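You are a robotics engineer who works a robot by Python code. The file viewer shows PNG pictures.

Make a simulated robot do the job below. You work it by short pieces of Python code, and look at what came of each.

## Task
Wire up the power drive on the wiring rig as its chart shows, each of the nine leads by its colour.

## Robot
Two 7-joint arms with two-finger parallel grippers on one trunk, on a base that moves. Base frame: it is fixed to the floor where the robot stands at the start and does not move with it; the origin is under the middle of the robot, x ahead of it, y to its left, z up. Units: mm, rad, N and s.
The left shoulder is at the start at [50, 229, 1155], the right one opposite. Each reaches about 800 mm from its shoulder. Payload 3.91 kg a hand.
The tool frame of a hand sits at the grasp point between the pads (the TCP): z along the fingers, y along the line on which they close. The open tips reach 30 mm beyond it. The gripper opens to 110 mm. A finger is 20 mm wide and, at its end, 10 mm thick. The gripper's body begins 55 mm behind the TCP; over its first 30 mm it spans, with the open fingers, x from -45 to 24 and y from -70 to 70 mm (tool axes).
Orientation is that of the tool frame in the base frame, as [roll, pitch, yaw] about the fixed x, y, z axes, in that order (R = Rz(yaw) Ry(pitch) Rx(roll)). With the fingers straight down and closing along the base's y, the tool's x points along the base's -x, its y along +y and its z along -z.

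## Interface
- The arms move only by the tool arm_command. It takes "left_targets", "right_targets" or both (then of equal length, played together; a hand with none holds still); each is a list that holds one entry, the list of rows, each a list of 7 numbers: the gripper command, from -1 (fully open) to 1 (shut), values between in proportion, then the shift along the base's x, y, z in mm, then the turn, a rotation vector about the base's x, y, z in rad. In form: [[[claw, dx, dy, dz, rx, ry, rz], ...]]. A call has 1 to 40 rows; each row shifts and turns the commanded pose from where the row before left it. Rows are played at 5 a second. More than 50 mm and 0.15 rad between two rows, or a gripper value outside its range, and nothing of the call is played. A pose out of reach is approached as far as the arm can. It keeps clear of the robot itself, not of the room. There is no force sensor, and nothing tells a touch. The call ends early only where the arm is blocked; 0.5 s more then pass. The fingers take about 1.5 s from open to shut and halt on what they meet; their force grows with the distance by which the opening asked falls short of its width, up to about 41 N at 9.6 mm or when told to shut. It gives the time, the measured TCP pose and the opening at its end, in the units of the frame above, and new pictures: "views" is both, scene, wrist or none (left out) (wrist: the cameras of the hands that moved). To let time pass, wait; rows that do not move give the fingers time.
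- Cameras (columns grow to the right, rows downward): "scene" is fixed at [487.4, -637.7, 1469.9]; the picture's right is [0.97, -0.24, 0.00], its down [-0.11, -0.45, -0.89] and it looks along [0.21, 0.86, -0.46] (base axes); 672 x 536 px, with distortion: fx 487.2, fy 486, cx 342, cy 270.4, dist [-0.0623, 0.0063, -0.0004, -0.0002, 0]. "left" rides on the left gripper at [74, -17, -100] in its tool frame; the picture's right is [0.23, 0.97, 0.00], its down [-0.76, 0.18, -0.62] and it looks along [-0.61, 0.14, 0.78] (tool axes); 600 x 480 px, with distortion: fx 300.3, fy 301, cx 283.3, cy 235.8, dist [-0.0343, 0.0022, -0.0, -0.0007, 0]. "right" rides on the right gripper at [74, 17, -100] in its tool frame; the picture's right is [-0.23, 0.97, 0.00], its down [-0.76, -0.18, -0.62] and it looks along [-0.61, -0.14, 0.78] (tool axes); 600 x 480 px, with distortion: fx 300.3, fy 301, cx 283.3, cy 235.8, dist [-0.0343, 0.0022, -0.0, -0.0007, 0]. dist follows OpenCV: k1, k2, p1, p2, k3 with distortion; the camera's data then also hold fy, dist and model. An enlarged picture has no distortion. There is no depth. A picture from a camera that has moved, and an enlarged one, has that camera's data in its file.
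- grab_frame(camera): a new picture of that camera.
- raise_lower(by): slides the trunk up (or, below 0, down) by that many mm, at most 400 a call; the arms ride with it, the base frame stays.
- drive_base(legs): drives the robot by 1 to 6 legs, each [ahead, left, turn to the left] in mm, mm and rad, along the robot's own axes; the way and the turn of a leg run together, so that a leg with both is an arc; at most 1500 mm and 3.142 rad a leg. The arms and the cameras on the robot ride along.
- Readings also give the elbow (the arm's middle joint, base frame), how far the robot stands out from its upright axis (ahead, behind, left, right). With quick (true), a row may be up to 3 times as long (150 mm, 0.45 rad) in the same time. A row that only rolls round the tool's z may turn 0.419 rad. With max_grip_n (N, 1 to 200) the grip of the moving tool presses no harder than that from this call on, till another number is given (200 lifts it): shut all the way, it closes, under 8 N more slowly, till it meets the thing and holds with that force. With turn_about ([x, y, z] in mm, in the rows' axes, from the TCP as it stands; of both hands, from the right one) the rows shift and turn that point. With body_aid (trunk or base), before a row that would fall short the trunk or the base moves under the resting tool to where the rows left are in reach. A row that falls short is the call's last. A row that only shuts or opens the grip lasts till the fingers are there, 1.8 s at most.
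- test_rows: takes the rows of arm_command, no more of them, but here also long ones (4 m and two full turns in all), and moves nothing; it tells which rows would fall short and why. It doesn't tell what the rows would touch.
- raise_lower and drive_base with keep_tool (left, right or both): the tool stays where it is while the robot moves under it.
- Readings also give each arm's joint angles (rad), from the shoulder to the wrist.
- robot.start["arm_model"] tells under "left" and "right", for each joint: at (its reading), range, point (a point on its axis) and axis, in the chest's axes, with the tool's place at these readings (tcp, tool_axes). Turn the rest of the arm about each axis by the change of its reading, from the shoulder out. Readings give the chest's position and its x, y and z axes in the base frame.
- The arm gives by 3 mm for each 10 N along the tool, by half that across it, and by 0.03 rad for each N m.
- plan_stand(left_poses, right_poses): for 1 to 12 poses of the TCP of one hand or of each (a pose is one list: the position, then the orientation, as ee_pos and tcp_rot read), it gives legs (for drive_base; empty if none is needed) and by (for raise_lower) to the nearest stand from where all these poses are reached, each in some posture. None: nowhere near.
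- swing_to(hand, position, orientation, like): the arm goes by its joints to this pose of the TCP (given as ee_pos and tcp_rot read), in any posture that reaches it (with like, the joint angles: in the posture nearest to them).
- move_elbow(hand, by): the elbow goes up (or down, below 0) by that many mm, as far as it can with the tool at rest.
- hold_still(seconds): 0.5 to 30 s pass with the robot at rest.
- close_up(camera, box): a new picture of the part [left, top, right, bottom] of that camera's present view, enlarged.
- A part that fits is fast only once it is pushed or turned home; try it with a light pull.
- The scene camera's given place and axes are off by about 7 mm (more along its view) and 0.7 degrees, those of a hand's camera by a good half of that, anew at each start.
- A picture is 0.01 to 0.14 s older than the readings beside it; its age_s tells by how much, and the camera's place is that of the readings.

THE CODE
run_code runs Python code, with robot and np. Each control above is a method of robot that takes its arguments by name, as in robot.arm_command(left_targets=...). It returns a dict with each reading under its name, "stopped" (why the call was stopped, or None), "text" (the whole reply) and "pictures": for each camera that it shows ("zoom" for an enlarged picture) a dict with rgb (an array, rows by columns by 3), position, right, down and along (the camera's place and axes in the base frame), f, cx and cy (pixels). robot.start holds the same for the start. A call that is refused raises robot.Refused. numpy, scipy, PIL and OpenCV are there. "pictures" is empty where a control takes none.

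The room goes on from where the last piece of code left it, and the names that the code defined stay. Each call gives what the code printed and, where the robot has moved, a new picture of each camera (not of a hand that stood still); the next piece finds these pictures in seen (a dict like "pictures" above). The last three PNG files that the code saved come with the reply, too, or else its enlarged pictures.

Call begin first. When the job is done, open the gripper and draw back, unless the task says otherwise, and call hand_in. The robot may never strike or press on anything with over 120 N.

Request:
begin()

```text
The code runs in /workdir/runs/start0.
time_s: 0.0
left_ee_pos: [372.3, 391.3, 1232.0]
left_tcp_rot: [-3.141, 0.001, -3.141]
left_width: 110.1
left_joint angles: [-0.115, 2.234, 0.445, 1.625, 2.26, -1.772, 0.318]
left_elbow: [92.8, 467.0, 1351.2]
right_ee_pos: [351.4, 23.6, 1293.7]
right_tcp_rot: [3.14, -0.001, -3.141]
right_width: 110.0
right_joint angles: [2.215, 0.089, -1.299, 1.283, 2.154, -2.011, 1.421]
right_elbow: [294.9, -234.3, 1344.8]
trunk travel left (down, up): [-375.0, 128.0]
robot x, y, heading: [-0.7, 1.1, -0.001]
stands out: [417.0, 295.0, 539.0, 304.0]
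chest position: [0.6, -0.7, 1154.1]
chest axes: [[1.0, 0.0, 0.0], [0.0, 1.0, 0.0], [0.0, 0.0, 1.0]]
at 0 s; pictures: scene, right, left
```

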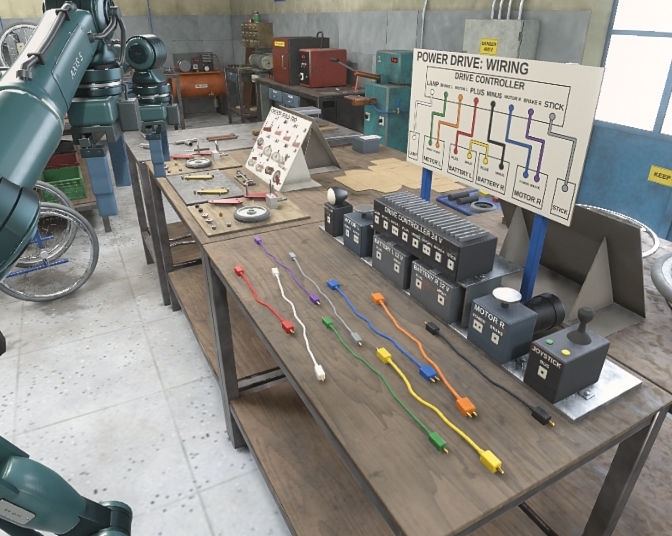

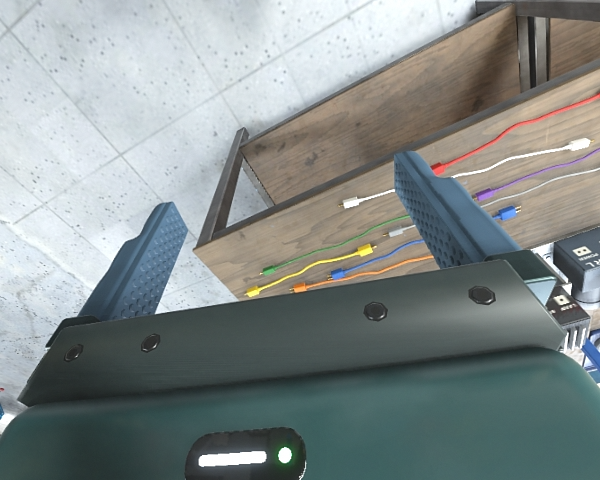

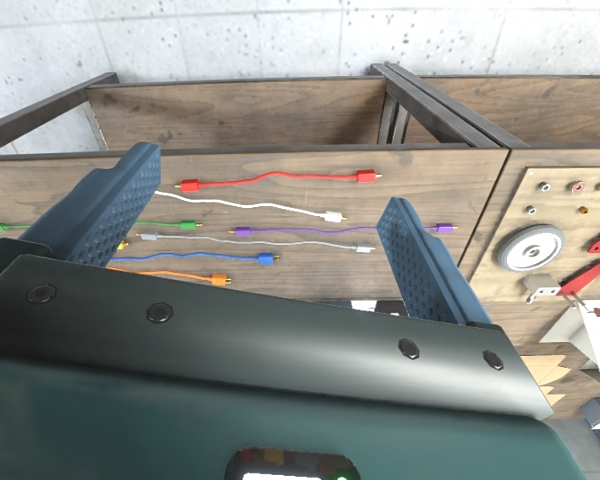

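```python
import json
print({k:v for k,v in robot.start.items() if k not in('pictures','text')})
from PIL import Image
def save(p,name):
    Image.fromarray(p['rgb']).save(name)
r=robot.close_up(camera='scene',box=[400,40,620,230]); save(r['pictures']['zoom'],'a.png')
print({k:v for k,v in r['pictures']['zoom'].items() if k!='rgb'}, r['pictures']['zoom']['rgb'].shape)
r=robot.close_up(camera='scene',box=[310,170,510,330]); save(r['pictures']['zoom'],'b.png')
r=robot.close_up(camera='scene',box=[440,260,640,420]); save(r['pictures']['zoom'],'c.png')
```

```text
{'stopped': None, 'time_s': 0.0, 'left_ee_pos': [372.3, 391.3, 1232.0], 'left_tcp_rot': [-3.141, 0.001, -3.141], 'left_width': 110.1, 'left_joint angles': [-0.115, 2.234, 0.445, 1.625, 2.26, -1.772, 0.318], 'left_elbow': [92.8, 467.0, 1351.2], 'right_ee_pos': [351.4, 23.6, 1293.7], 'right_tcp_rot': [3.14, -0.001, -3.141], 'right_width': 110.0, 'right_joint angles': [2.215, 0.089, -1.299, 1.283, 2.154, -2.011, 1.421], 'right_elbow': [294.9, -234.3, 1344.8], 'trunk travel left (down, up)': [-375.0, 128.0], 'robot x, y, heading': [-0.7, 1.1, -0.001], 'stands out': [417.0, 295.0, 539.0, 304.0], 'chest position': [0.6, -0.7, 1154.1], 'chest axes': [[1.0, 0.0, 0.0], [0.0, 1.0, 0.0], [0.0, 0.0, 1.0]], 'arm_model': {'left': {'at': [-0.11572, 2.23385, 0.44454, 1.62403, 2.25968, -1.77151, 0.318], 'range': [[-1.15192, 2.96706], [-0.40143, 2.56563], [-2.56563, 2.56563], [0.03491, 2.51327], [-2.86234, 2.86234], [-2.00713, 2.00713], [-3.00197, 3.00197]], 'point': [[50.0, 164.6, 0.0], [50.0, 229.0, 0.0], [56.6, 302.3, 56.9], [90.8, 468.0, 194.2], [182.5, 454.1, 225.8], [372.4, 391.6, 266.5], [372.4, 391.6, 211.5]], 'axis': [[0.0, -1.0, 0.0], [0.9933, 0.0, -0.1155], [-0.0711, -0.7881, -0.6114], [0.3449, 0.5557, -0.7564], [-0.9308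, 0.3063, -0.1994], [-0.3126, -0.9499, 0.0], [-0.0001, 0.0, 1.0]], 'slides': [False, False, False, False, False, False, False], 'tcp': [372.4, 391.6, 76.5], 'tool_axes': [[-1.0, -0.0001, -0.0001], [-0.0001, 1.0, 0.0], [0.0001, 0.0, -1.0]]}, 'right': {'at': [2.21465, 0.08866, -1.29783, 1.28352, 2.15339, -2.0101, 1.42017], 'range': [[-1.15192, 2.96706], [-0.40143, 2.56563], [-2.56563, 2.56563], [0.03491, 2.51327], [-2.86234, 2.86234], [-2.00713, 2.00713], [-3.00197, 3.00197]], 'point': [[50.0, -164.6, 0.0], [50.0, -229.0, 0.0], [124.1, -237.2, 55.6], [295.1, -237.2, 190.7], [323.9, -158.5, 241.5], [351.6, 24.1, 328.2], [351.6, 24.1, 273.2]], 'axis': [[0.0, -1.0, 0.0], [0.6003, 0.0, -0.7998], [0.7966, -0.0885, 0.598], [-0.5972, -0.2686, 0.7558], [0.1358, 0.8948, 0.4252], [0.9887, -0.15, 0.0], [0.0, 0.0, -1.0]], 'slides': [False, False, False, False, False, False, False], 'tcp': [351.6, 24.1, 138.2], 'tool_axes': [[-1.0, 0.0, 0.0], [0.0, 1.0, 0.0], [0.0, 0.0, -1.0]]}}}
{'position': array([ 487.4, -637.7, 1469.9]), 'right': array([ 0.9713, -0.2378,  0.    ]), 'down': array([-0.109 , -0.4451, -0.8888]), 'along': array([ 0.2113,  0.8633, -0.4583]), 'f': 1319.3, 'cx': -132.6, 'cy': 647.3, 'age_s': 0.033} (538, 672, 3)
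at 0 s; pictures: a.png, b.png, c.png
```

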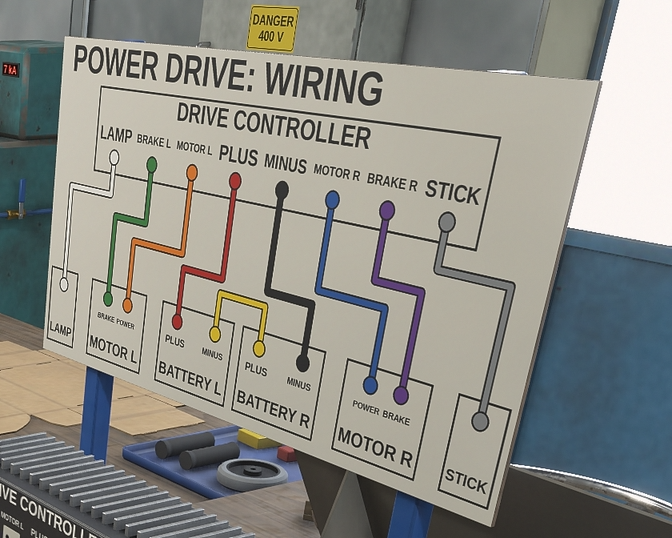

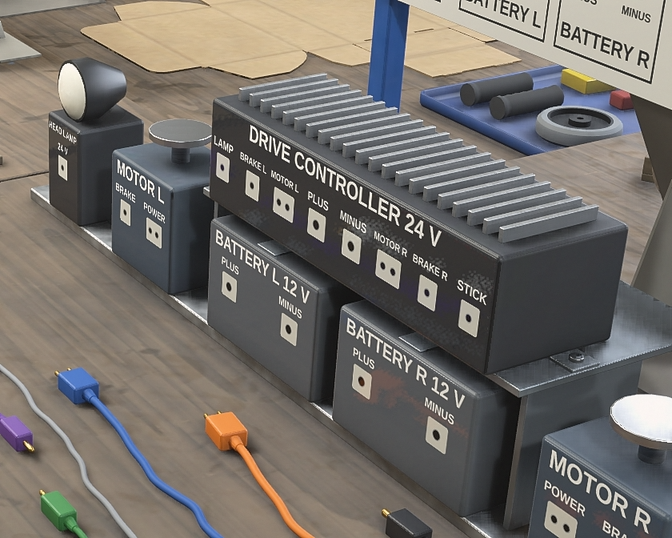

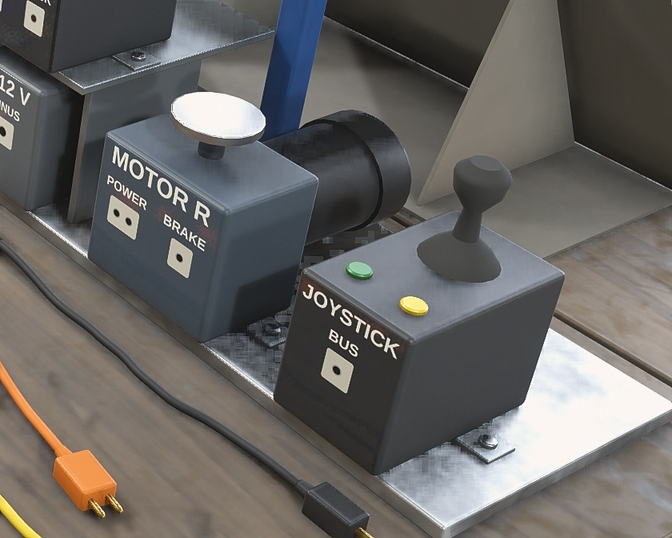

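```python
r=robot.close_up(camera='scene',box=[220,220,400,364]); save(r['pictures']['zoom'],'a.png')
r=robot.close_up(camera='scene',box=[370,320,570,480]); save(r['pictures']['zoom'],'b.png')
r=robot.close_up(camera='scene',box=[410,70,600,222]); save(r['pictures']['zoom'],'c.png')
for c,p in robot.start['pictures'].items(): print(c,{k:v for k,v in p.items() if k!='rgb'})
import time
```

```text
scene {'position': array([ 487.4, -637.7, 1469.9]), 'right': array([ 0.9713, -0.2378,  0.    ]), 'down': array([-0.109 , -0.4451, -0.8888]), 'along': array([ 0.2113,  0.8633, -0.4583]), 'f': 487.2, 'cx': 342.0, 'cy': 270.4, 'fy': 486.0, 'dist': array([-0.0623,  0.0063, -0.0004, -0.0002,  0.    ]), 'model': 'radial', 'age_s': 0.033}
right {'position': array([ 278.2,   43.3, 1392.9]), 'right': array([ 2.272e-01,  9.738e-01, -1.000e-04]), 'down': array([ 0.7612, -0.1776,  0.6237]), 'along': array([ 0.6074, -0.1418, -0.7817]), 'f': 300.3, 'cx': 283.3, 'cy': 235.8, 'fy': 301.0, 'dist': array([-0.0343,  0.0022, -0.    , -0.0007,  0.    ]), 'model': 'radial', 'age_s': 0.044}
left {'position': array([ 299.1,  373.6, 1332.6]), 'right': array([-0.2278,  0.9737, -0.0012]), 'down': array([0.7614, 0.1789, 0.6231]), 'along': array([ 0.607 ,  0.1411, -0.7822]), 'f': 300.3, 'cx': 283.3, 'cy': 235.8, 'fy': 301.0, 'dist': array([-0.0343,  0.0022, -0.    , -0.0007,  0.    ]), 'model': 'radial', 'age_s': 0.035}
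at 0 s; pictures: a.png, b.png, c.png
```

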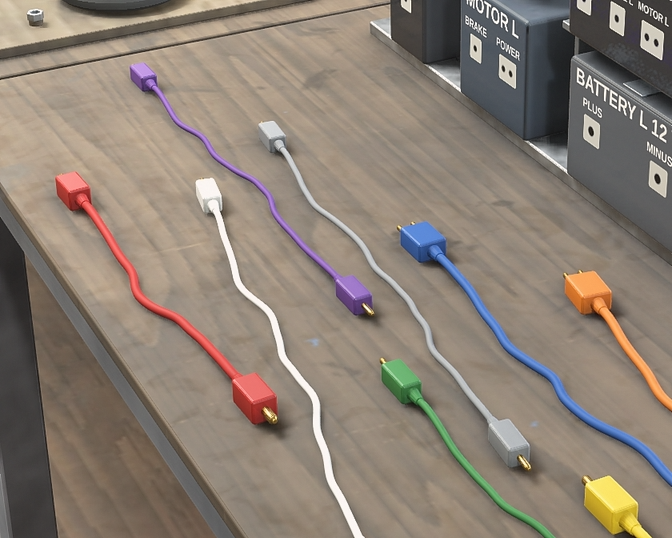

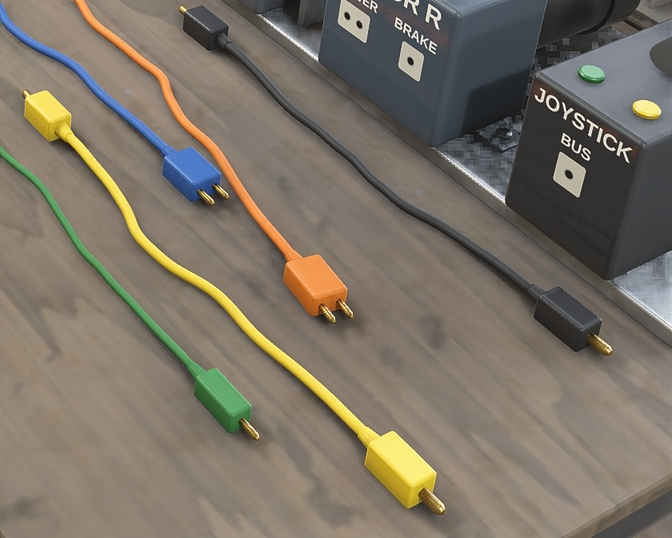

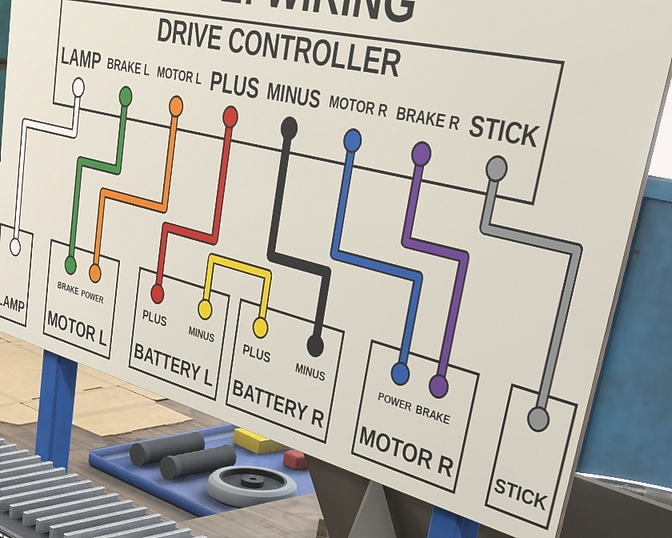

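```python
import cv2
from scipy.spatial.transform import Rotation as Rot
from scipy.optimize import least_squares
np.set_printoptions(precision=2,suppress=True,linewidth=160)
def Kof(p): return np.array([[p['f'],0,p['cx']],[0,p.get('fy',p['f']),p['cy']],[0,0,1.]])
def Dof(p): return np.array(p.get('dist',np.zeros(5)),float)
def Rof(p): return np.array([p['right'],p['down'],p['along']],float).T
def ray(p,uv):
    n=cv2.undistortPoints(np.array(uv,float).reshape(-1,1,2),Kof(p),Dof(p)).reshape(2)
    d=Rof(p)@np.array([n[0],n[1],1.]); return np.array(p['position'],float),d/np.linalg.norm(d)
def proj(p,X):
    X=np.atleast_2d(np.array(X,float)); c=(X-p['position'])@Rof(p)
    uv,_=cv2.projectPoints(c,np.zeros(3),np.zeros(3),Kof(p),Dof(p)); return uv.reshape(-1,2)
def tri(obs):
    A=np.zeros((3,3));b=np.zeros(3);rs=[ray(p,uv) for p,uv in obs]
    for o,d in rs:
        M=np.eye(3)-np.outer(d,d);A+=M;b+=M@o
    X=np.linalg.solve(A,b)
    return X,[round(float(np.linalg.norm(np.cross(X-o,d))),2) for o,d in rs]
def onplane(p,uv,val,ax=2):
    o,d=ray(p,uv); return o+d*(val-o[ax])/d[ax]
P=robot.start['pictures'];S,L,Rr=P['scene'],P['left'],P['right']
print('red far',tri([(S,(239,271)),(L,(366,176))]))
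print('red near',tri([(S,(288,327)),(L,(190,186)),(Rr,(437,169))]))
print('white far',tri([(S,(276,272)),(L,(333,217)),(Rr,(579,144))]))
print('white near',tri([(S,(320,372)),(Rr,(351,202))]))
print('green near',tri([(S,(437,440)),(Rr,(269,271))]))
print('yellow near',tri([(S,(490,461)),(Rr,(253,292))]))
print('purple far',tri([(S,(258,240)),(L,(444,228))]))
print('blue far',tri([(S,(333,285)),(L,(266,258)),(Rr,(508,213))]))
```

```text
red far (array([497.08, 564.77, 866.78]), [3.21, 3.21])
red near (array([590.24, 271.57, 864.25]), [5.78, 0.68, 5.15])
white far (array([595.59, 536.21, 865.66]), [4.39, 2.86, 5.26])
white near (array([628.22, 102.35, 863.26]), [5.47, 5.47])
green near (array([ 780.8 , -113.7 ,  863.64]), [7.15, 7.15])
yellow near (array([ 844.88, -174.52,  863.93]), [8.11, 8.11])
purple far (array([564.56, 755.44, 870.17]), [2.63, 2.63])
blue far (array([729.87, 434.09, 864.84]), [5.18, 2.11, 6.04])
at 0 s; pictures: none, as the robot has not moved
```

```python
for n,uv in [('tbl front far corner',(203,246)),('tbl front',(250,331)),('tbl front',(350,470)),('tbl front',(395,532)),('tbl right',(500,490)),('tbl right',(668,405)),('plate corner',(573,419)),('plate far',(319,228)),('plate right back',(642,380))]:
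    print(n,onplane(S,uv,857))
for uv in [(0,155),(250,151),(505,149)]: print('L edge',onplane(L,uv,857))
for uv in [(195,250),(380,166),(598,72)]: print('R edge',onplane(Rr,uv,857))
for n,uv in dict(red=[(239,271),(288,327)],white=[(276,272),(320,372)],purple=[(258,240),(314,298)],grey=[(293,256),(356,338)],blue=[(333,285),(427,372)],green=[(327,322),(437,440)],yellow=[(384,355),(490,461)],orange=[(378,297),(465,405)],black=[(432,327),(540,415)]).items():
    a,b=onplane(S,uv[0],865),onplane(S,uv[1],865); print(n,a,b,np.linalg.norm(a-b))
```

```text
tbl front far corner [395.92 776.31 857.  ]
tbl front [502.11 279.93 857.  ]
tbl front [ 622.36 -138.08  857.  ]
tbl front [ 655.32 -253.94  857.  ]
tbl right [ 828.02 -228.72  857.  ]
tbl right [1220.11 -147.01  857.  ]
plate corner [1026.68 -130.29  857.  ]
plate far [769.02 832.7  857.  ]
plate right back [1226.2   -75.66  857.  ]
L edge [607.13 -53.35 857.  ]
L edge [506.18 364.82 857.  ]
L edge [402.46 779.03 857.  ]
R edge [ 688.9  -268.21  857.  ]
R edge [569.18 167.66 857.  ]
R edge [476.96 530.05 857.  ]
red [494.34 564.62 865.  ] [585.08 264.04 865.  ] 313.9788455313561
white [591.29 534.86 865.  ] [622.94  94.85 865.  ] 441.14807016042096
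purple [563.03 763.   865.  ] [664.85 374.85 865.  ] 401.28571810673515
grey [650.94 623.24 865.  ] [720.24 187.87 865.  ] 440.85706757278274
blue [724.47 427.81 865.  ] [823.78  45.08 865.  ] 395.41201870981394
green [673.21 263.31 865.  ] [ 772.91 -120.83  865.  ] 396.8649891528715
yellow [759.79 116.73 865.  ] [ 835.58 -181.77  865.  ] 307.97629624182093
orange [818.08 342.28 865.  ] [853.99 -57.19 865.  ] 401.0813823737847
black [894.75 187.86 865.  ] [ 969.55 -113.37  865.  ] 310.3764054997058
at 0 s; pictures: none, as the robot has not moved
```

```python
print('wheel',onplane(S,(118,520),60),onplane(S,(130,515),60))
def show(r,keys=None):
    print({k:v for k,v in r.items() if k not in('pictures','text') and (keys is None or k in keys)})
r=robot.drive_base(legs=[[100,150,0],[0,0,0.248]]); show(r); print(r['text'])
```

```text
wheel [ 21.89 485.55  60.  ] [ 57.82 496.68  60.  ]
{'stopped': None, 'time_s': 2.9, 'left_ee_pos': [367.0, 619.3, 1232.5], 'left_tcp_rot': [3.141, -0.002, -2.901], 'left_width': 110.1, 'left_joint angles': [-0.115, 2.234, 0.445, 1.625, 2.26, -1.772, 0.318], 'left_elbow': [72.2, 624.5, 1349.6], 'right_ee_pos': [435.5, 256.2, 1293.9], 'right_tcp_rot': [3.141, 0.0, -2.899], 'right_width': 110.0, 'right_joint angles': [2.215, 0.089, -1.299, 1.283, 2.154, -2.011, 1.421], 'right_elbow': [441.9, -12.9, 1345.3], 'trunk travel left (down, up)': [-375.0, 128.0], 'robot x, y, heading': [101.0, 147.4, 0.239], 'stands out': [417.0, 295.0, 538.0, 304.0], 'chest position': [98.7, 150.6, 1155.7], 'chest axes': [[0.9709, 0.2393, 0.0], [-0.2393, 0.9709, 0.0005], [0.0001, -0.0004, 1.0]]}
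time_s: 2.9
left_ee_pos: [367.0, 619.3, 1232.5]
left_tcp_rot: [3.141, -0.002, -2.901]
left_width: 110.1
left_joint angles: [-0.115, 2.234, 0.445, 1.625, 2.26, -1.772, 0.318]
left_elbow: [72.2, 624.5, 1349.6]
right_ee_pos: [435.5, 256.2, 1293.9]
right_tcp_rot: [3.141, 0.0, -2.899]
right_width: 110.0
right_joint angles: [2.215, 0.089, -1.299, 1.283, 2.154, -2.011, 1.421]
right_elbow: [441.9, -12.9, 1345.3]
trunk travel left (down, up): [-375.0, 128.0]
robot x, y, heading: [101.0, 147.4, 0.239]
stands out: [417.0, 295.0, 538.0, 304.0]
chest position: [98.7, 150.6, 1155.7]
chest axes: [[0.9709, 0.2393, 0.0], [-0.2393, 0.9709, 0.0005], [0.0001, -0.0004, 1.0]]
at 3 s; pictures: scene, right, left
```

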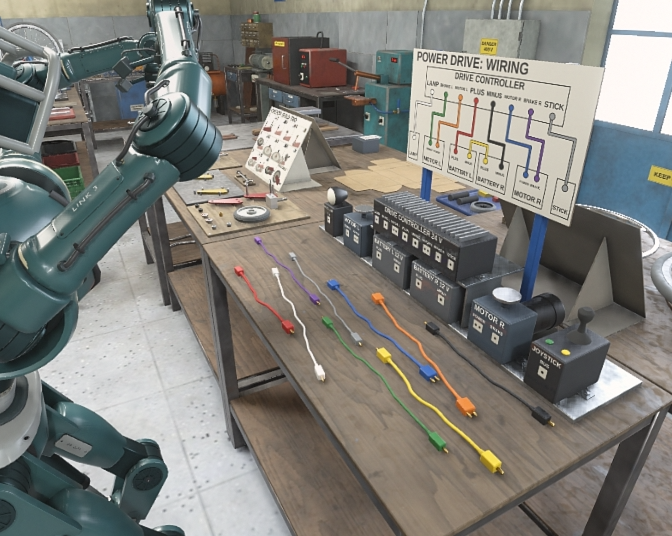

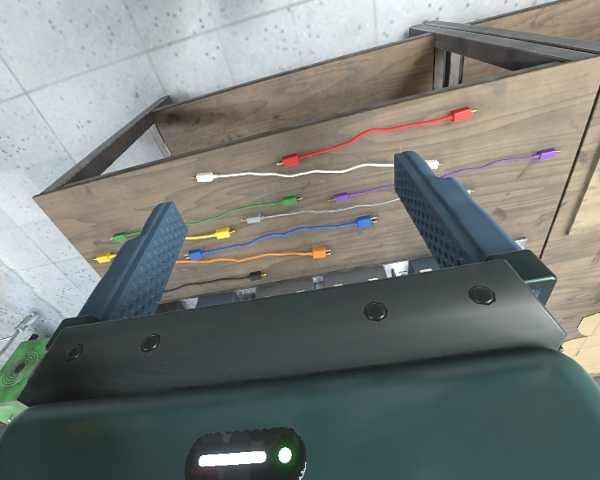

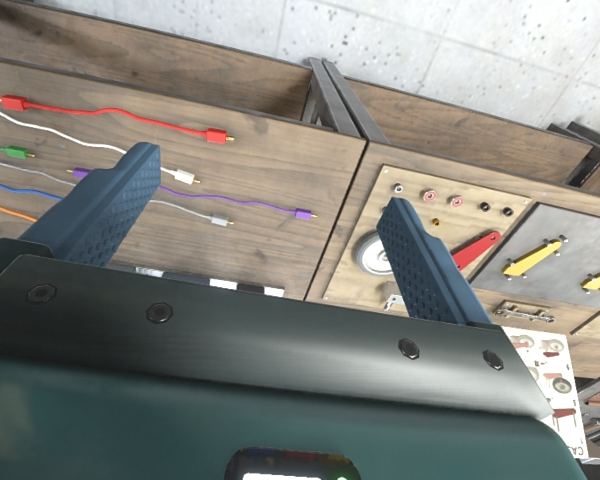

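```python
def rpy2R(a): return Rot.from_euler('xyz',a).as_matrix()
def R2rpy(R): return Rot.from_matrix(R).as_euler('xyz')
for i in range(2):
    r=robot.hold_still(seconds=0.5)
    for h in('left','right'):
        p=robot.grab_frame(camera=h)['pictures'][h]
        R=rpy2R(r[h+'_tcp_rot']);T=np.array(r[h+'_ee_pos'])
        print(h,T,r[h+'_tcp_rot'],p['position'],'cam in tool',R.T@(p['position']-T)); print((R.T@Rof(p)).T.round(4).tolist())
print(robot.close_up(camera='left',box=[100,100,200,180])['text'])
print([m for m in dir(robot) if not m.startswith('_')])
```

```text
left [ 365.9  619.5 1231.4] [3.141, -0.002, -2.9] [ 299.3  584.3 1331. ] cam in tool [ 73.29 -18.18 -99.46]
[[0.2264, 0.9741, 0.0005], [-0.7602, 0.177, -0.6251], [-0.609, 0.141, 0.7806]]
right [ 433.8  257.1 1292.6] [3.141, 0.0, -2.898] [ 359.4  256.1 1393.4] cam in tool [  72.44   17.03 -100.79]
[[-0.2293, 0.9733, 0.0021], [-0.7623, -0.1783, -0.6222], [-0.6052, -0.1443, 0.7829]]
left [ 365.9  619.6 1231.4] [3.141, -0.002, -2.9] [ 299.3  584.3 1331. ] cam in tool [ 73.31 -18.28 -99.46]
[[0.2264, 0.9741, 0.0004], [-0.7602, 0.177, -0.6251], [-0.609, 0.1412, 0.7806]]
right [ 433.9  257.1 1292.6] [3.141, 0.0, -2.898] [ 359.4  256.1 1393.4] cam in tool [  72.54   17.06 -100.79]
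[[-0.2293, 0.9733, 0.0021], [-0.7624, -0.1783, -0.6221], [-0.6051, -0.1442, 0.7829]]
5.82 times; it has an f, cx and cy of its own
['Refused', 'start']
at 4 s; pictures: scene, 016_zoom.png
```

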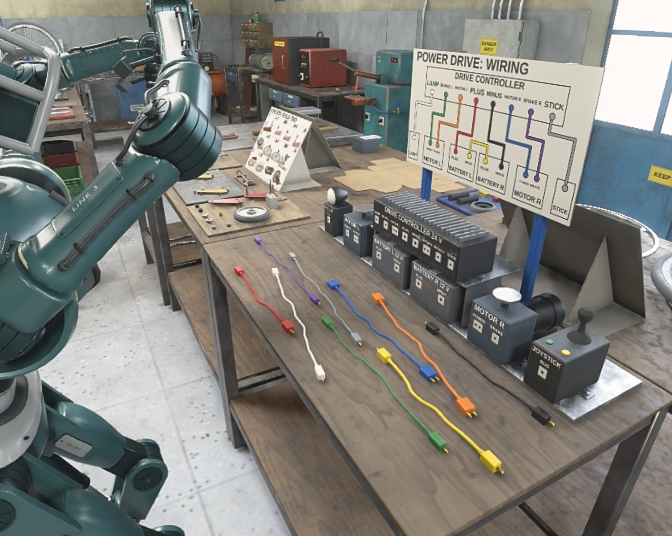

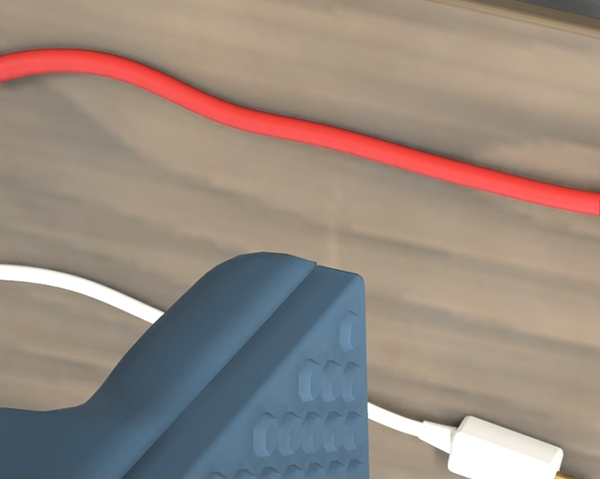

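```python
TH=0.248
def Rz(a): return Rot.from_euler('z',a).as_matrix()
def Ry(a): return Rot.from_euler('y',a).as_matrix()
def Rx(a): return Rot.from_euler('x',a).as_matrix()
W=Rz(TH)   # rig -> base
def rig(X): return np.array(X,float)@W
def base(X): return np.array(X,float)@W.T
def rigpic(p):
    q=dict(p)
    for k in('position','right','down','along'): q[k]=rig(p[k])
    return q
Sr=rigpic(S)
for t in (30,118,200): print(t,onplane(Sr,(166,470),t,1),onplane(Sr,(170,528),t,1))
r=robot.close_up(camera='scene',box=[0,330,260,536])
R0=np.array([[-1,0,0],[0,1,0],[0,0,-1.]])
def Rtool(tilt,yaw=0,roll=0):
    return Rz(np.radians(yaw))@Rx(np.radians(roll))@Ry(-np.radians(tilt))@R0
print(Rtool(30))
```

```text
30 [317.49  30.   660.86] [294.84  30.   485.33]
118 [317.67 118.   568.13] [292.42 118.   372.49]
200 [317.84 200.   481.73] [290.17 200.   267.35]
[[-0.87  0.    0.5 ]
 [ 0.    1.    0.  ]
 [-0.5   0.   -0.87]]
at 4 s; pictures: 018_zoom.png
```

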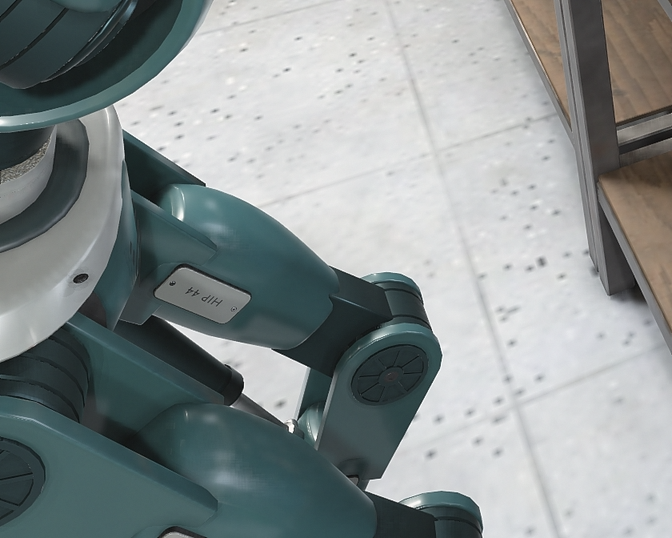

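```python
cmd={}; grip={'left':-1.0,'right':-1.0}; last={}
def meas(r,h): return rig(r[h+'_ee_pos']), W.T@rpy2R(r[h+'_tcp_rot'])
def sync(r=None,hands=('left','right')):
    if r is None: r=robot.hold_still(seconds=0.5)
    for h in hands: cmd[h]=meas(r,h)
    last['r']=r
sync()
def gval(w): return float(np.clip(1-2*w/110.,-1,1))
def mkrows(h,way,step=30,astep=0.12,n=None):
    p,R=cmd[h]; rows=[]
    for i,(p1,R1) in enumerate(way):
        p1=np.array(p1,float); d=p1-p; rv=Rot.from_matrix(R1@R.T).as_rotvec()
        k=max(1,int(np.ceil(np.linalg.norm(d)/step)),int(np.ceil(np.linalg.norm(rv)/astep)))
        if n: k=n[i]
        for j in range(k): rows.append([grip[h]]+base(d/k).tolist()+base(rv/k).tolist())
        p,R=p1,R1
    return rows
def play(rows,quiet=False,**kw):
    n=max(len(v) for v in rows.values())
    for h in rows: rows[h]=rows[h]+[[rows[h][-1][0],0,0,0,0,0,0]]*(n-len(rows[h]))
    for i in range(0,n,40):
        r=robot.arm_command(**{h+'_targets':[v[i:i+40]] for h,v in rows.items()},**kw)
        last['r']=r
        if r['stopped']:
            print('STOPPED',r['stopped']); sync(r,list(rows)); return r
        for h,v in rows.items():
            p,R=cmd[h]
            for row in v[i:i+40]:
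                p=p+rig(row[1:4]); R=Rot.from_rotvec(rig(row[4:7])).as_matrix()@R
            cmd[h]=(p,R)
    for h in rows:
        p,R=meas(r,h); e=p-cmd[h][0]; a=Rot.from_matrix(R@cmd[h][1].T).as_rotvec()
        if not quiet or np.linalg.norm(e)>4: print(h,'at',p,'err',e,'aerr(deg)',np.degrees(a),'w',r[h+'_width'])
    return r
def move(h,*way,step=30,astep=0.12,**kw): return play({h:mkrows(h,way,step,astep)},**kw)
def test(h,*way):
    r=robot.test_rows(**{h+'_targets':[mkrows(h,way,100,0.3)]}); print(r['text']); return r
print(cmd)
r=move('right',(cmd['right'][0]+[0,-60,-30],Rtool(-22)),views='wrist'); show(r)
```

```text
{'left': (array([ 506.8 ,  510.83, 1231.4 ]), array([[-1.  ,  0.01, -0.  ],
       [ 0.01,  1.  ,  0.  ],
       [ 0.  ,  0.  , -1.  ]])), 'right': (array([ 483.73,  142.73, 1292.6 ]), array([[-1.,  0.,  0.],
       [ 0.,  1.,  0.],
       [ 0.,  0., -1.]]))}
right at [ 483.29   83.94 1263.2 ] err [-0.44  1.21  0.6 ] aerr(deg) [ 0.08  0.06 -0.17] w 110.0
{'stopped': None, 'time_s': 5.7, 'left_ee_pos': [365.7, 619.5, 1231.4], 'left_tcp_rot': [3.141, -0.002, -2.9], 'left_width': 110.1, 'left_joint angles': [-0.115, 2.232, 0.443, 1.625, 2.258, -1.77, 0.318], 'left_elbow': [72.2, 624.5, 1349.6], 'right_ee_pos': [447.9, 200.0, 1263.2], 'right_tcp_rot': [3.14, -0.385, -2.896], 'right_width': 110.0, 'right_joint angles': [2.208, 0.255, -1.552, 1.316, 2.534, -2.011, 1.304], 'right_elbow': [454.4, -58.5, 1335.0], "right joints allow a turn about the tool's z of": [1.92, -4.189], 'trunk travel left (down, up)': [-375.0, 128.0], 'robot x, y, heading': [101.0, 147.4, 0.241], 'stands out': [474.0, 295.0, 539.0, 349.0], 'chest position': [98.4, 151.0, 1156.2], 'chest axes': [[0.9709, 0.2397, 0.0002], [-0.2397, 0.9709, 0.0], [-0.0002, 0.0, 1.0]]}
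at 6 s; pictures: scene, right
```

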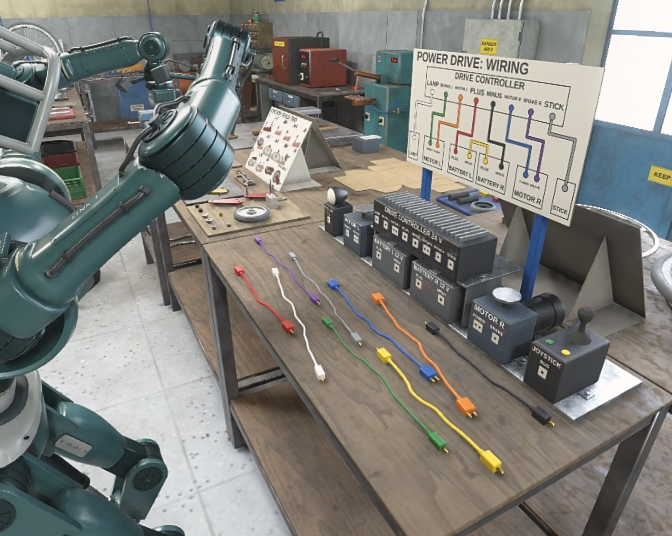

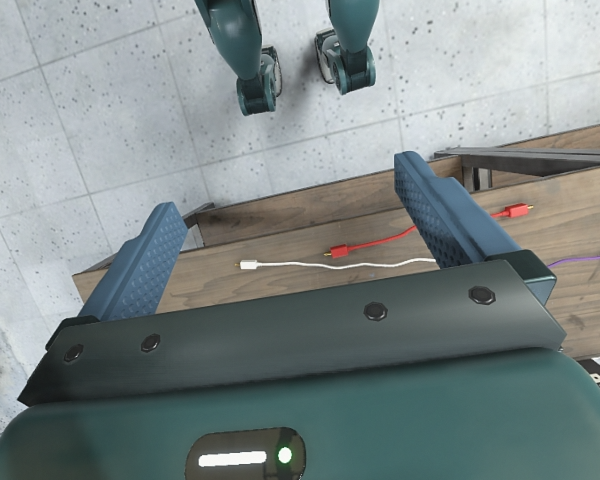

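```python
move('right',(cmd['right'][0]+[0,-100,-30],Rtool(10)))
def stand(r=None):
    r=r or last['r']; x,y,hd=r['robot x, y, heading']; p=rig([x,y,0]); return p[0],p[1],hd-TH
def drive_to(n,t,**kw):
    n0,t0,a=stand(); d=Rz(-a)@np.array([n-n0,t-t0,0])
    r=robot.drive_base(legs=[[float(d[0]),float(d[1]),float(-a)]],**kw); 
    if r['stopped']: print('STOPPED',r['stopped'])
    sync(); print('stand',np.array(stand())*[1,1,57.3]); return r
drive_to(310,120)
print(cmd)
test('right',([720,-30,1080],Rtool(30)))
test('left',([720,270,1080],Rtool(30)))
```

```text
right at [ 483.37  -16.35 1232.1 ] err [-0.36  0.92 -0.5 ] aerr(deg) [-0.03 -0.08 -0.2 ] w 110.0
STOPPED stopped in leg 1: the robot was blocked (the scanner: something stands in the base's way); the commanded pose is now the measured one
stand [297.26 123.3   -0.4 ]
{'left': (array([ 672.62,  512.68, 1231.9 ]), array([[-1.  ,  0.01, -0.  ],
       [ 0.01,  1.  ,  0.  ],
       [ 0.  ,  0.  , -1.  ]])), 'right': (array([ 646.68,  -14.27, 1233.  ]), array([[-0.99,  0.01,  0.17],
       [ 0.  ,  1.  , -0.01],
       [-0.17, -0.  , -0.99]]))}
every row is in reach
every row is in reach
at 14 s; pictures: scene, right, left
```

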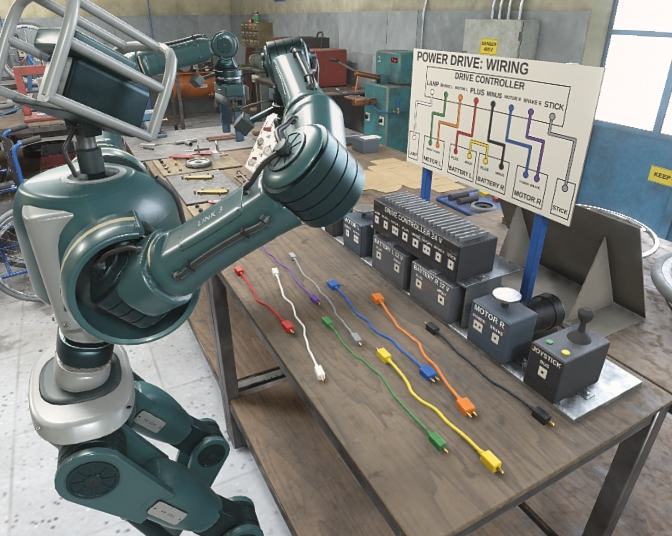

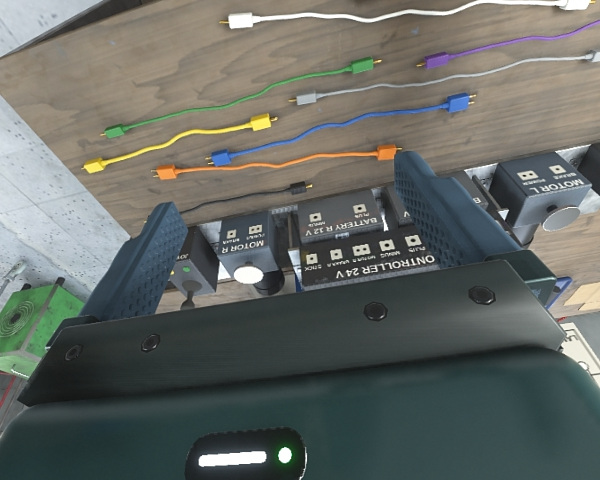

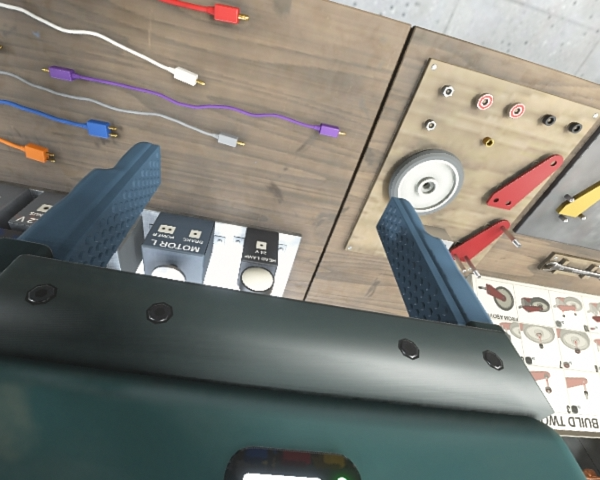

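```python
def move2(wl,wr,step=30,astep=0.12,**kw):
    return play({'left':mkrows('left',wl,step,astep),'right':mkrows('right',wr,step,astep)},**kw)
r=move2([([780,300,1060],Rtool(30))],[([780,0,1060],Rtool(30))]); show(r)
```

```text
left at [ 777.63  298.35 1060.6 ] err [-2.37 -1.65  0.6 ] aerr(deg) [-0.03 -0.08 -0.04] w 110.1
right at [ 778.88   -1.02 1058.6 ] err [-1.12 -1.02 -1.4 ] aerr(deg) [ 0.03 -0.02 -0.01] w 110.0
{'stopped': None, 'time_s': 16.2, 'left_ee_pos': [680.6, 480.1, 1060.6], 'left_tcp_rot': [-3.141, 0.525, -2.894], 'left_width': 110.1, 'left_joint angles': [-0.768, 2.44, 0.862, 2.072, 1.508, -1.012, 1.316], 'left_elbow': [380.4, 654.3, 1319.9], 'right_ee_pos': [755.3, 190.2, 1058.6], 'right_tcp_rot': [3.141, 0.524, -2.894], 'right_width': 110.0, 'right_joint angles': [1.983, 0.661, -1.81, 2.005, 1.358, -1.328, 1.375], 'right_elbow': [633.6, -131.6, 1250.1], "left joints allow a turn about the tool's z of": [4.189, -1.571], "right joints allow a turn about the tool's z of": [1.571, -4.363], 'trunk travel left (down, up)': [-374.0, 129.0], 'robot x, y, heading': [257.9, 192.5, 0.241], 'stands out': [508.0, 295.0, 489.0, 468.0], 'chest position': [257.1, 191.3, 1154.4], 'chest axes': [[0.9708, 0.2398, 0.0003], [-0.2398, 0.9708, 0.0], [-0.0003, 0.0, 1.0]]}
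at 16 s; pictures: scene, right, left
```

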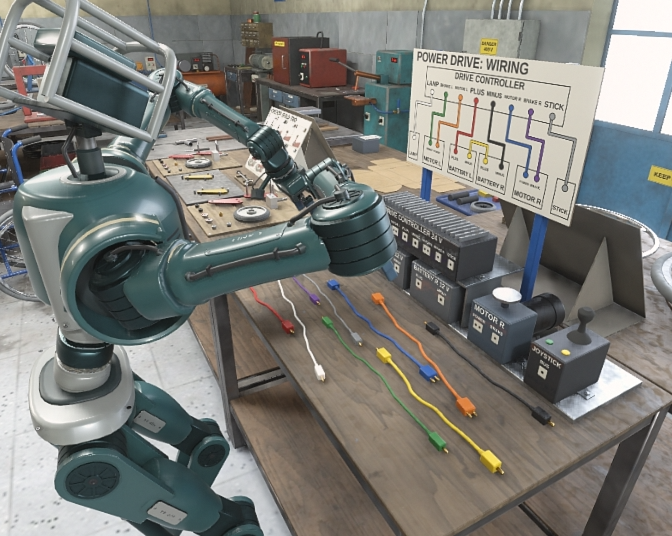

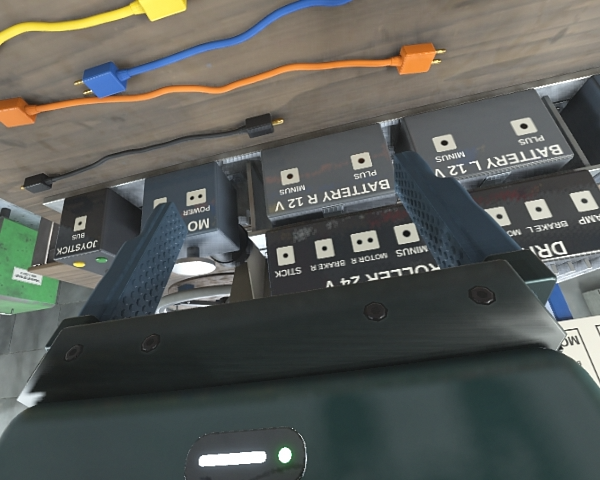

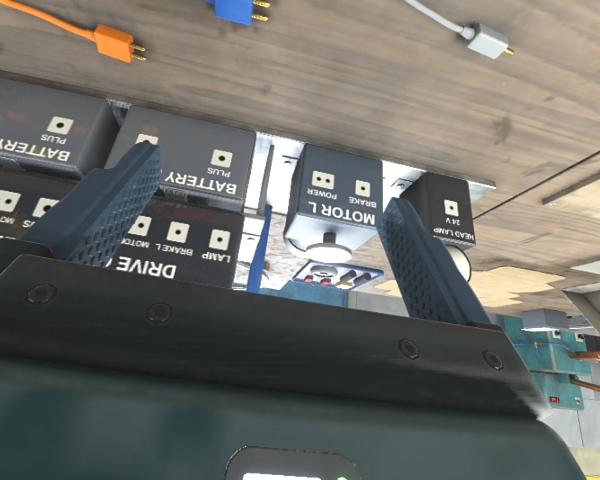

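```python
A=rigpic(seen['right']);B=rigpic(seen['left'])
print(tri([(A,(361,160)),(B,(60,125))]), tri([(A,(524,126)),(B,(221,158))]), tri([(A,(538,209)),(B,(178,232))]),tri([(A,(584,200)),(B,(219,239))]))
print(tri([(A,(79,223)),(Sr,(543,371))]),tri([(A,(286,255)),(Sr,(451,263))]),tri([(A,(196,196)),(Sr,(478,326))]),tri([(B,(451,207)),(Sr,(328,220))]),tri([(B,(363,188)),(Sr,(347,233))]))
import os; print(os.listdir('.'))
```

```text
(array([961.21,  68.95, 912.21]), [2.7, 2.7]) (array([960.96, 243.89, 912.  ]), [2.63, 2.63]) (array([ 961.87,  218.76, 1007.6 ]), [1.51, 1.51]) (array([ 961.04,  260.48, 1007.41]), [1.32, 1.32])
(array([ 962.23, -299.72,  912.86]), [4.07, 4.07]) (array([ 955.05,  -28.91, 1011.43]), [1.1, 1.1]) (array([ 958.45, -130.68,  912.97]), [4.45, 4.45]) (array([934.88, 518.75, 923.82]), [1.29, 1.29]) (array([941.96, 409.4 , 919.69]), [1.18, 1.18])
['now.json', '.link', '.new', 'a.png', '.mark', 'c.png', '.shown', 'printed.txt', 'pics', 'b.png']
at 16 s; pictures: none, as the robot has not moved
```

```python
seed={}
for n,(p,uv) in dict(c_stick=(A,(286,255)),c_brakeR=(A,(324,248)),c_motorR=(A,(366,241)),c_minus=(A,(406,234)),c_plus=(B,(46,208)),c_motorL=(B,(139,225)),c_brakeL=(B,(178,232)),c_lamp=(B,(219,239)),
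    joy=(A,(79,223)),mR_brake=(A,(160,203)),mR_power=(A,(196,196)),bR_minus=(A,(290,177)),bR_plus=(A,(361,160)),bL_minus=(A,(444,143)),bL_plus=(A,(524,126)),mL_power=(B,(323,179)),mL_brake=(B,(363,188)),lamp=(B,(451,207))).items():
    seed[n]=onplane(p,uv,962,0); print(n,seed[n])
def frame(cam): return rigpic(robot.grab_frame(camera=cam)['pictures'][cam])
def zoom(cam,full,X=None,z=6,uv=None):
    H,Wd=full['rgb'].shape[:2]
    if uv is None: uv=proj(full,X)[0]
    w,h=Wd/z,H/z
    x0=float(np.clip(uv[0]-w/2,0,Wd-w));y0=float(np.clip(uv[1]-h/2,0,H-h))
    r=robot.close_up(camera=cam,box=[int(round(x0)),int(round(y0)),int(round(x0+w)),int(round(y0+h))])
    return rigpic(r['pictures']['zoom'])
def rectify(p,O,U,V,hu,hv,res=0.1):
    us=np.arange(-hu,hu+1e-6,res);vs=np.arange(-hv,hv+1e-6,res)
    g=np.array(O,float)+us[None,:,None]*np.array(U,float)+vs[:,None,None]*np.array(V,float)
    c=(g.reshape(-1,3)-p['position'])@Rof(p); x=c[:,0]/c[:,2];y=c[:,1]/c[:,2]
    D=Dof(p);r2=x*x+y*y;k=1+D[0]*r2+D[1]*r2*r2
    xd=x*k+2*D[2]*x*y+D[3]*(r2+2*x*x);yd=y*k+D[2]*(r2+2*y*y)+2*D[3]*x*y
    K=Kof(p);mx=(K[0,0]*xd+K[0,2]).reshape(g.shape[:2]).astype(np.float32);my=(K[1,1]*yd+K[1,2]).reshape(g.shape[:2]).astype(np.float32)
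    mx[(c[:,2]<1).reshape(mx.shape)]=-10
    return cv2.remap(p['rgb'],mx,my,cv2.INTER_LINEAR)
t0=time.time()
ims=[]
for n in('c_motorR','c_minus','bR_plus','joy'):
    z=zoom('right',A,seed[n]); ims.append(rectify(z,seed[n],[0,-1,0],[0,0,-1],20,20))
print(time.time()-t0)
Image.fromarray(np.hstack(ims)).save('a.png')
```

```text
c_stick [ 962.    -29.62 1010.2 ]
c_brakeR [ 962.     10.63 1009.89]
c_motorR [ 962.     53.49 1010.36]
c_minus [ 962.     93.14 1010.48]
c_plus [ 962.     90.84 1005.43]
c_motorL [ 962.    179.95 1005.87]
c_brakeL [ 962.    218.65 1005.96]
c_lamp [ 962.    260.39 1005.68]
joy [ 962.   -296.43  917.82]
mR_brake [ 962.  -179.   914.7]
mR_power [ 962.   -130.6   915.92]
bR_minus [962.   -13.55 917.55]
bR_plus [962.    68.79 914.93]
bL_minus [962.   159.4  915.27]
bL_plus [962.   243.52 914.47]
mL_power [962.   366.58 907.08]
mL_brake [962.   418.45 907.51]
lamp [962.   542.04 906.89]
4.149792432785034
at 16 s; pictures: a.png
```

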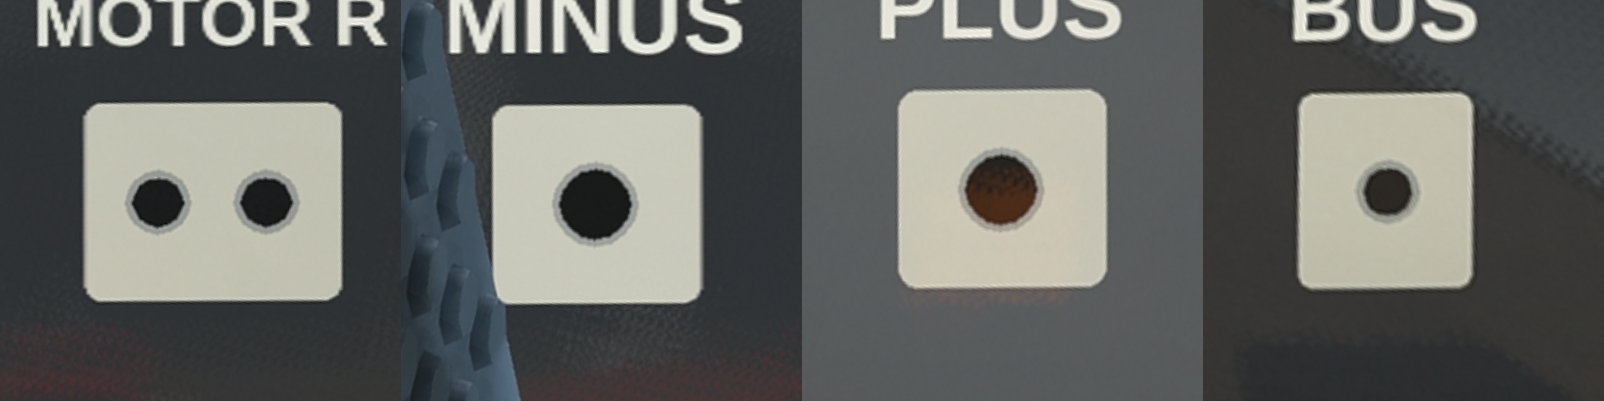

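```python
seed['c_plus']=np.array([962,137.,1008])
for n in seed: seed[n][2]=1008 if n.startswith('c_') else 912
TWO={'c_motorR','c_motorL','mR_power','mL_power'}
from scipy import ndimage as ndi
def det_socket(z,X,two,half=24,dbg=None):
    res=0.1
    im=rectify(z,X,[0,-1,0],[0,0,-1],half,half,res); g=im.astype(float).mean(2)
    if dbg is not None: dbg.append(im)
    hi=np.percentile(g,93); lo=np.percentile(g,40)
    if hi-lo<40: return None
    m=g>(hi+lo)/2; lab,k=ndi.label(m); best=None
    for i,sl in enumerate(ndi.find_objects(lab)):
        hh=(sl[0].stop-sl[0].start)*res; ww=(sl[1].stop-sl[1].start)*res
        if not(18<hh<23 and 15<ww<30): continue
        if sl[0].start==0 or sl[1].start==0 or sl[0].stop==g.shape[0] or sl[1].stop==g.shape[1]: continue
        c=lab==i+1; f=ndi.binary_fill_holes(c); hl,kk=ndi.label(f&~c)
        hs=[j for j in range(1,kk+1) if (hl==j).sum()*res*res>8]
        if len(hs)!=(2 if two else 1): continue
        hc=np.mean([ndi.center_of_mass(hl==j) for j in hs],0); pc=np.array(ndi.center_of_mass(f))
        if np.linalg.norm(hc-pc)*res>0.35: continue
        cc=(hc+pc)/2*res-half
        if best is None or np.linalg.norm(cc)<np.linalg.norm(best[0]): best=(cc,ww,hh)
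    if best is None: return None
    cc=best[0]; return np.array(X,float)+[0,-cc[1],-cc[0]],best[1],best[2]
def ncoord(p,X):
    c=(np.array(X,float)-p['position'])@Rof(p); return c[:2]/c[2]
def inside(p,pts,m=3):
    uv=proj(p,pts);H,Wd=p['rgb'].shape[:2]
    return bool(np.all((uv[:,0]>m)&(uv[:,0]<Wd-m)&(uv[:,1]>m)&(uv[:,1]<H-m))) and np.all((np.atleast_2d(pts)-p['position'])@p['along']>5)
def survey(cam,pts,fix=lambda p:p,maxd=520,names=None):
    full=fix(frame(cam)); zs=[];obs={}
    for n,X in pts.items():
        if names and n not in names: continue
        box=X+np.array([[0,a,b] for a in(-19,19) for b in(-17,17)])
        if not inside(full,box): continue
        uv=proj(full,X)[0]
        if cam!='scene':
            if np.linalg.norm(X-full['position'])>maxd: continue
            if uv[1]>(322-0.125*uv[0] if cam=='right' else 252+0.145*uv[0])-8: continue
        z=next((q for q in zs if inside(q,box)),None)
        if z is None:
            ext=np.ptp(proj(full,box),axis=0); zf=min(6 if cam=='scene' else 4.5,600/(ext[0]*1.3),480/(ext[1]*1.3))
            z=fix(zoom(cam,full,X,zf)); zs.append(z)
        d=det_socket(z,X,n in TWO)
        if d is not None: obs[n]=ncoord(z,d[0])
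    return full,obs
views=[]
def addview(h):
    full,obs=survey(h,seed); 
    views.append(dict(h=h,pos=full['position'],R=Rof(full),obs=obs,cmd=cmd.get(h),meas=meas(last['r'],h) if h!='scene' else None)); print(h,len(obs),list(obs))
t0=time.time()
addview('right');addview('left');print(time.time()-t0)
PL=[([800,180,1000],Rtool(40)),([830,420,1020],Rtool(25,-20)),([850,330,1000],Rtool(40,25)),([760,330,1120],Rtool(20,-30))]
PR=[([800,-150,1000],Rtool(40)),([830,100,1020],Rtool(25,20)),([850,-60,1000],Rtool(40,-25)),([760,-60,1120],Rtool(20,30))]
for a,b in zip(PL,PR):
    move2([a],[b]); addview('right');addview('left')
print(time.time()-t0)
```

```text
right 9 ['c_stick', 'c_brakeR', 'c_motorR', 'c_minus', 'joy', 'mR_power', 'bR_minus', 'bR_plus', 'bL_minus']
left 6 ['c_brakeL', 'c_lamp', 'bR_plus', 'bL_plus', 'mL_power', 'mL_brake']
19.99487829208374
left at [ 789.85  225.21 1022.4 ] err [-10.15  45.21  22.4 ] aerr(deg) [-0.17  4.02  0.14] w 110.1
right at [ 793.45 -100.33 1019.1 ] err [-6.55 49.67 19.1 ] aerr(deg) [0.25 3.27 0.23] w 110.0
right 7 ['c_stick', 'c_minus', 'joy', 'mR_brake', 'mR_power', 'bR_minus', 'bR_plus']
left 7 ['c_plus', 'c_motorL', 'c_brakeL', 'c_lamp', 'bR_plus', 'bL_minus', 'bL_plus']
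left at [ 820.33  463.31 1041.2 ] err [-9.67 43.31 21.2 ] aerr(deg) [ 0.94  3.58 -0.24] w 110.1
right at [ 824.01  150.75 1038.6 ] err [-5.99 50.75 18.6 ] aerr(deg) [-1.17  3.31 -0.01] w 110.0
right 6 ['c_minus', 'c_plus', 'bR_minus', 'bL_minus', 'bL_plus', 'mL_brake']
left 2 ['mL_power', 'mL_brake']
left at [ 840.68  376.67 1021.  ] err [-9.32 46.67 21.  ] aerr(deg) [-1.92  2.97 -0.19] w 110.1
right at [ 845.2   -12.04 1021.  ] err [-4.8  47.96 21.  ] aerr(deg) [1.6  2.74 0.45] w 110.0
right 7 ['c_stick', 'c_brakeR', 'c_minus', 'mR_brake', 'mR_power', 'bR_minus', 'bR_plus']
left 2 ['mL_power', 'mL_brake']
left at [ 748.87  374.64 1141.5 ] err [-11.13  44.64  21.5 ] aerr(deg) [ 1.76  3.09 -0.41] w 110.1
right at [ 753.28  -13.31 1139.2 ] err [-6.72 46.69 19.2 ] aerr(deg) [-1.52  2.9   0.39] w 110.0
right 8 ['c_stick', 'c_brakeR', 'c_motorR', 'c_minus', 'mR_brake', 'mR_power', 'bR_minus', 'bR_plus']
left 6 ['c_minus', 'c_plus', 'c_motorL', 'c_brakeL', 'c_lamp', 'mL_brake']
90.93922519683838
at 24 s; pictures: scene, right, left, 120_zoom.png, 121_zoom.png, 122_zoom.png
```

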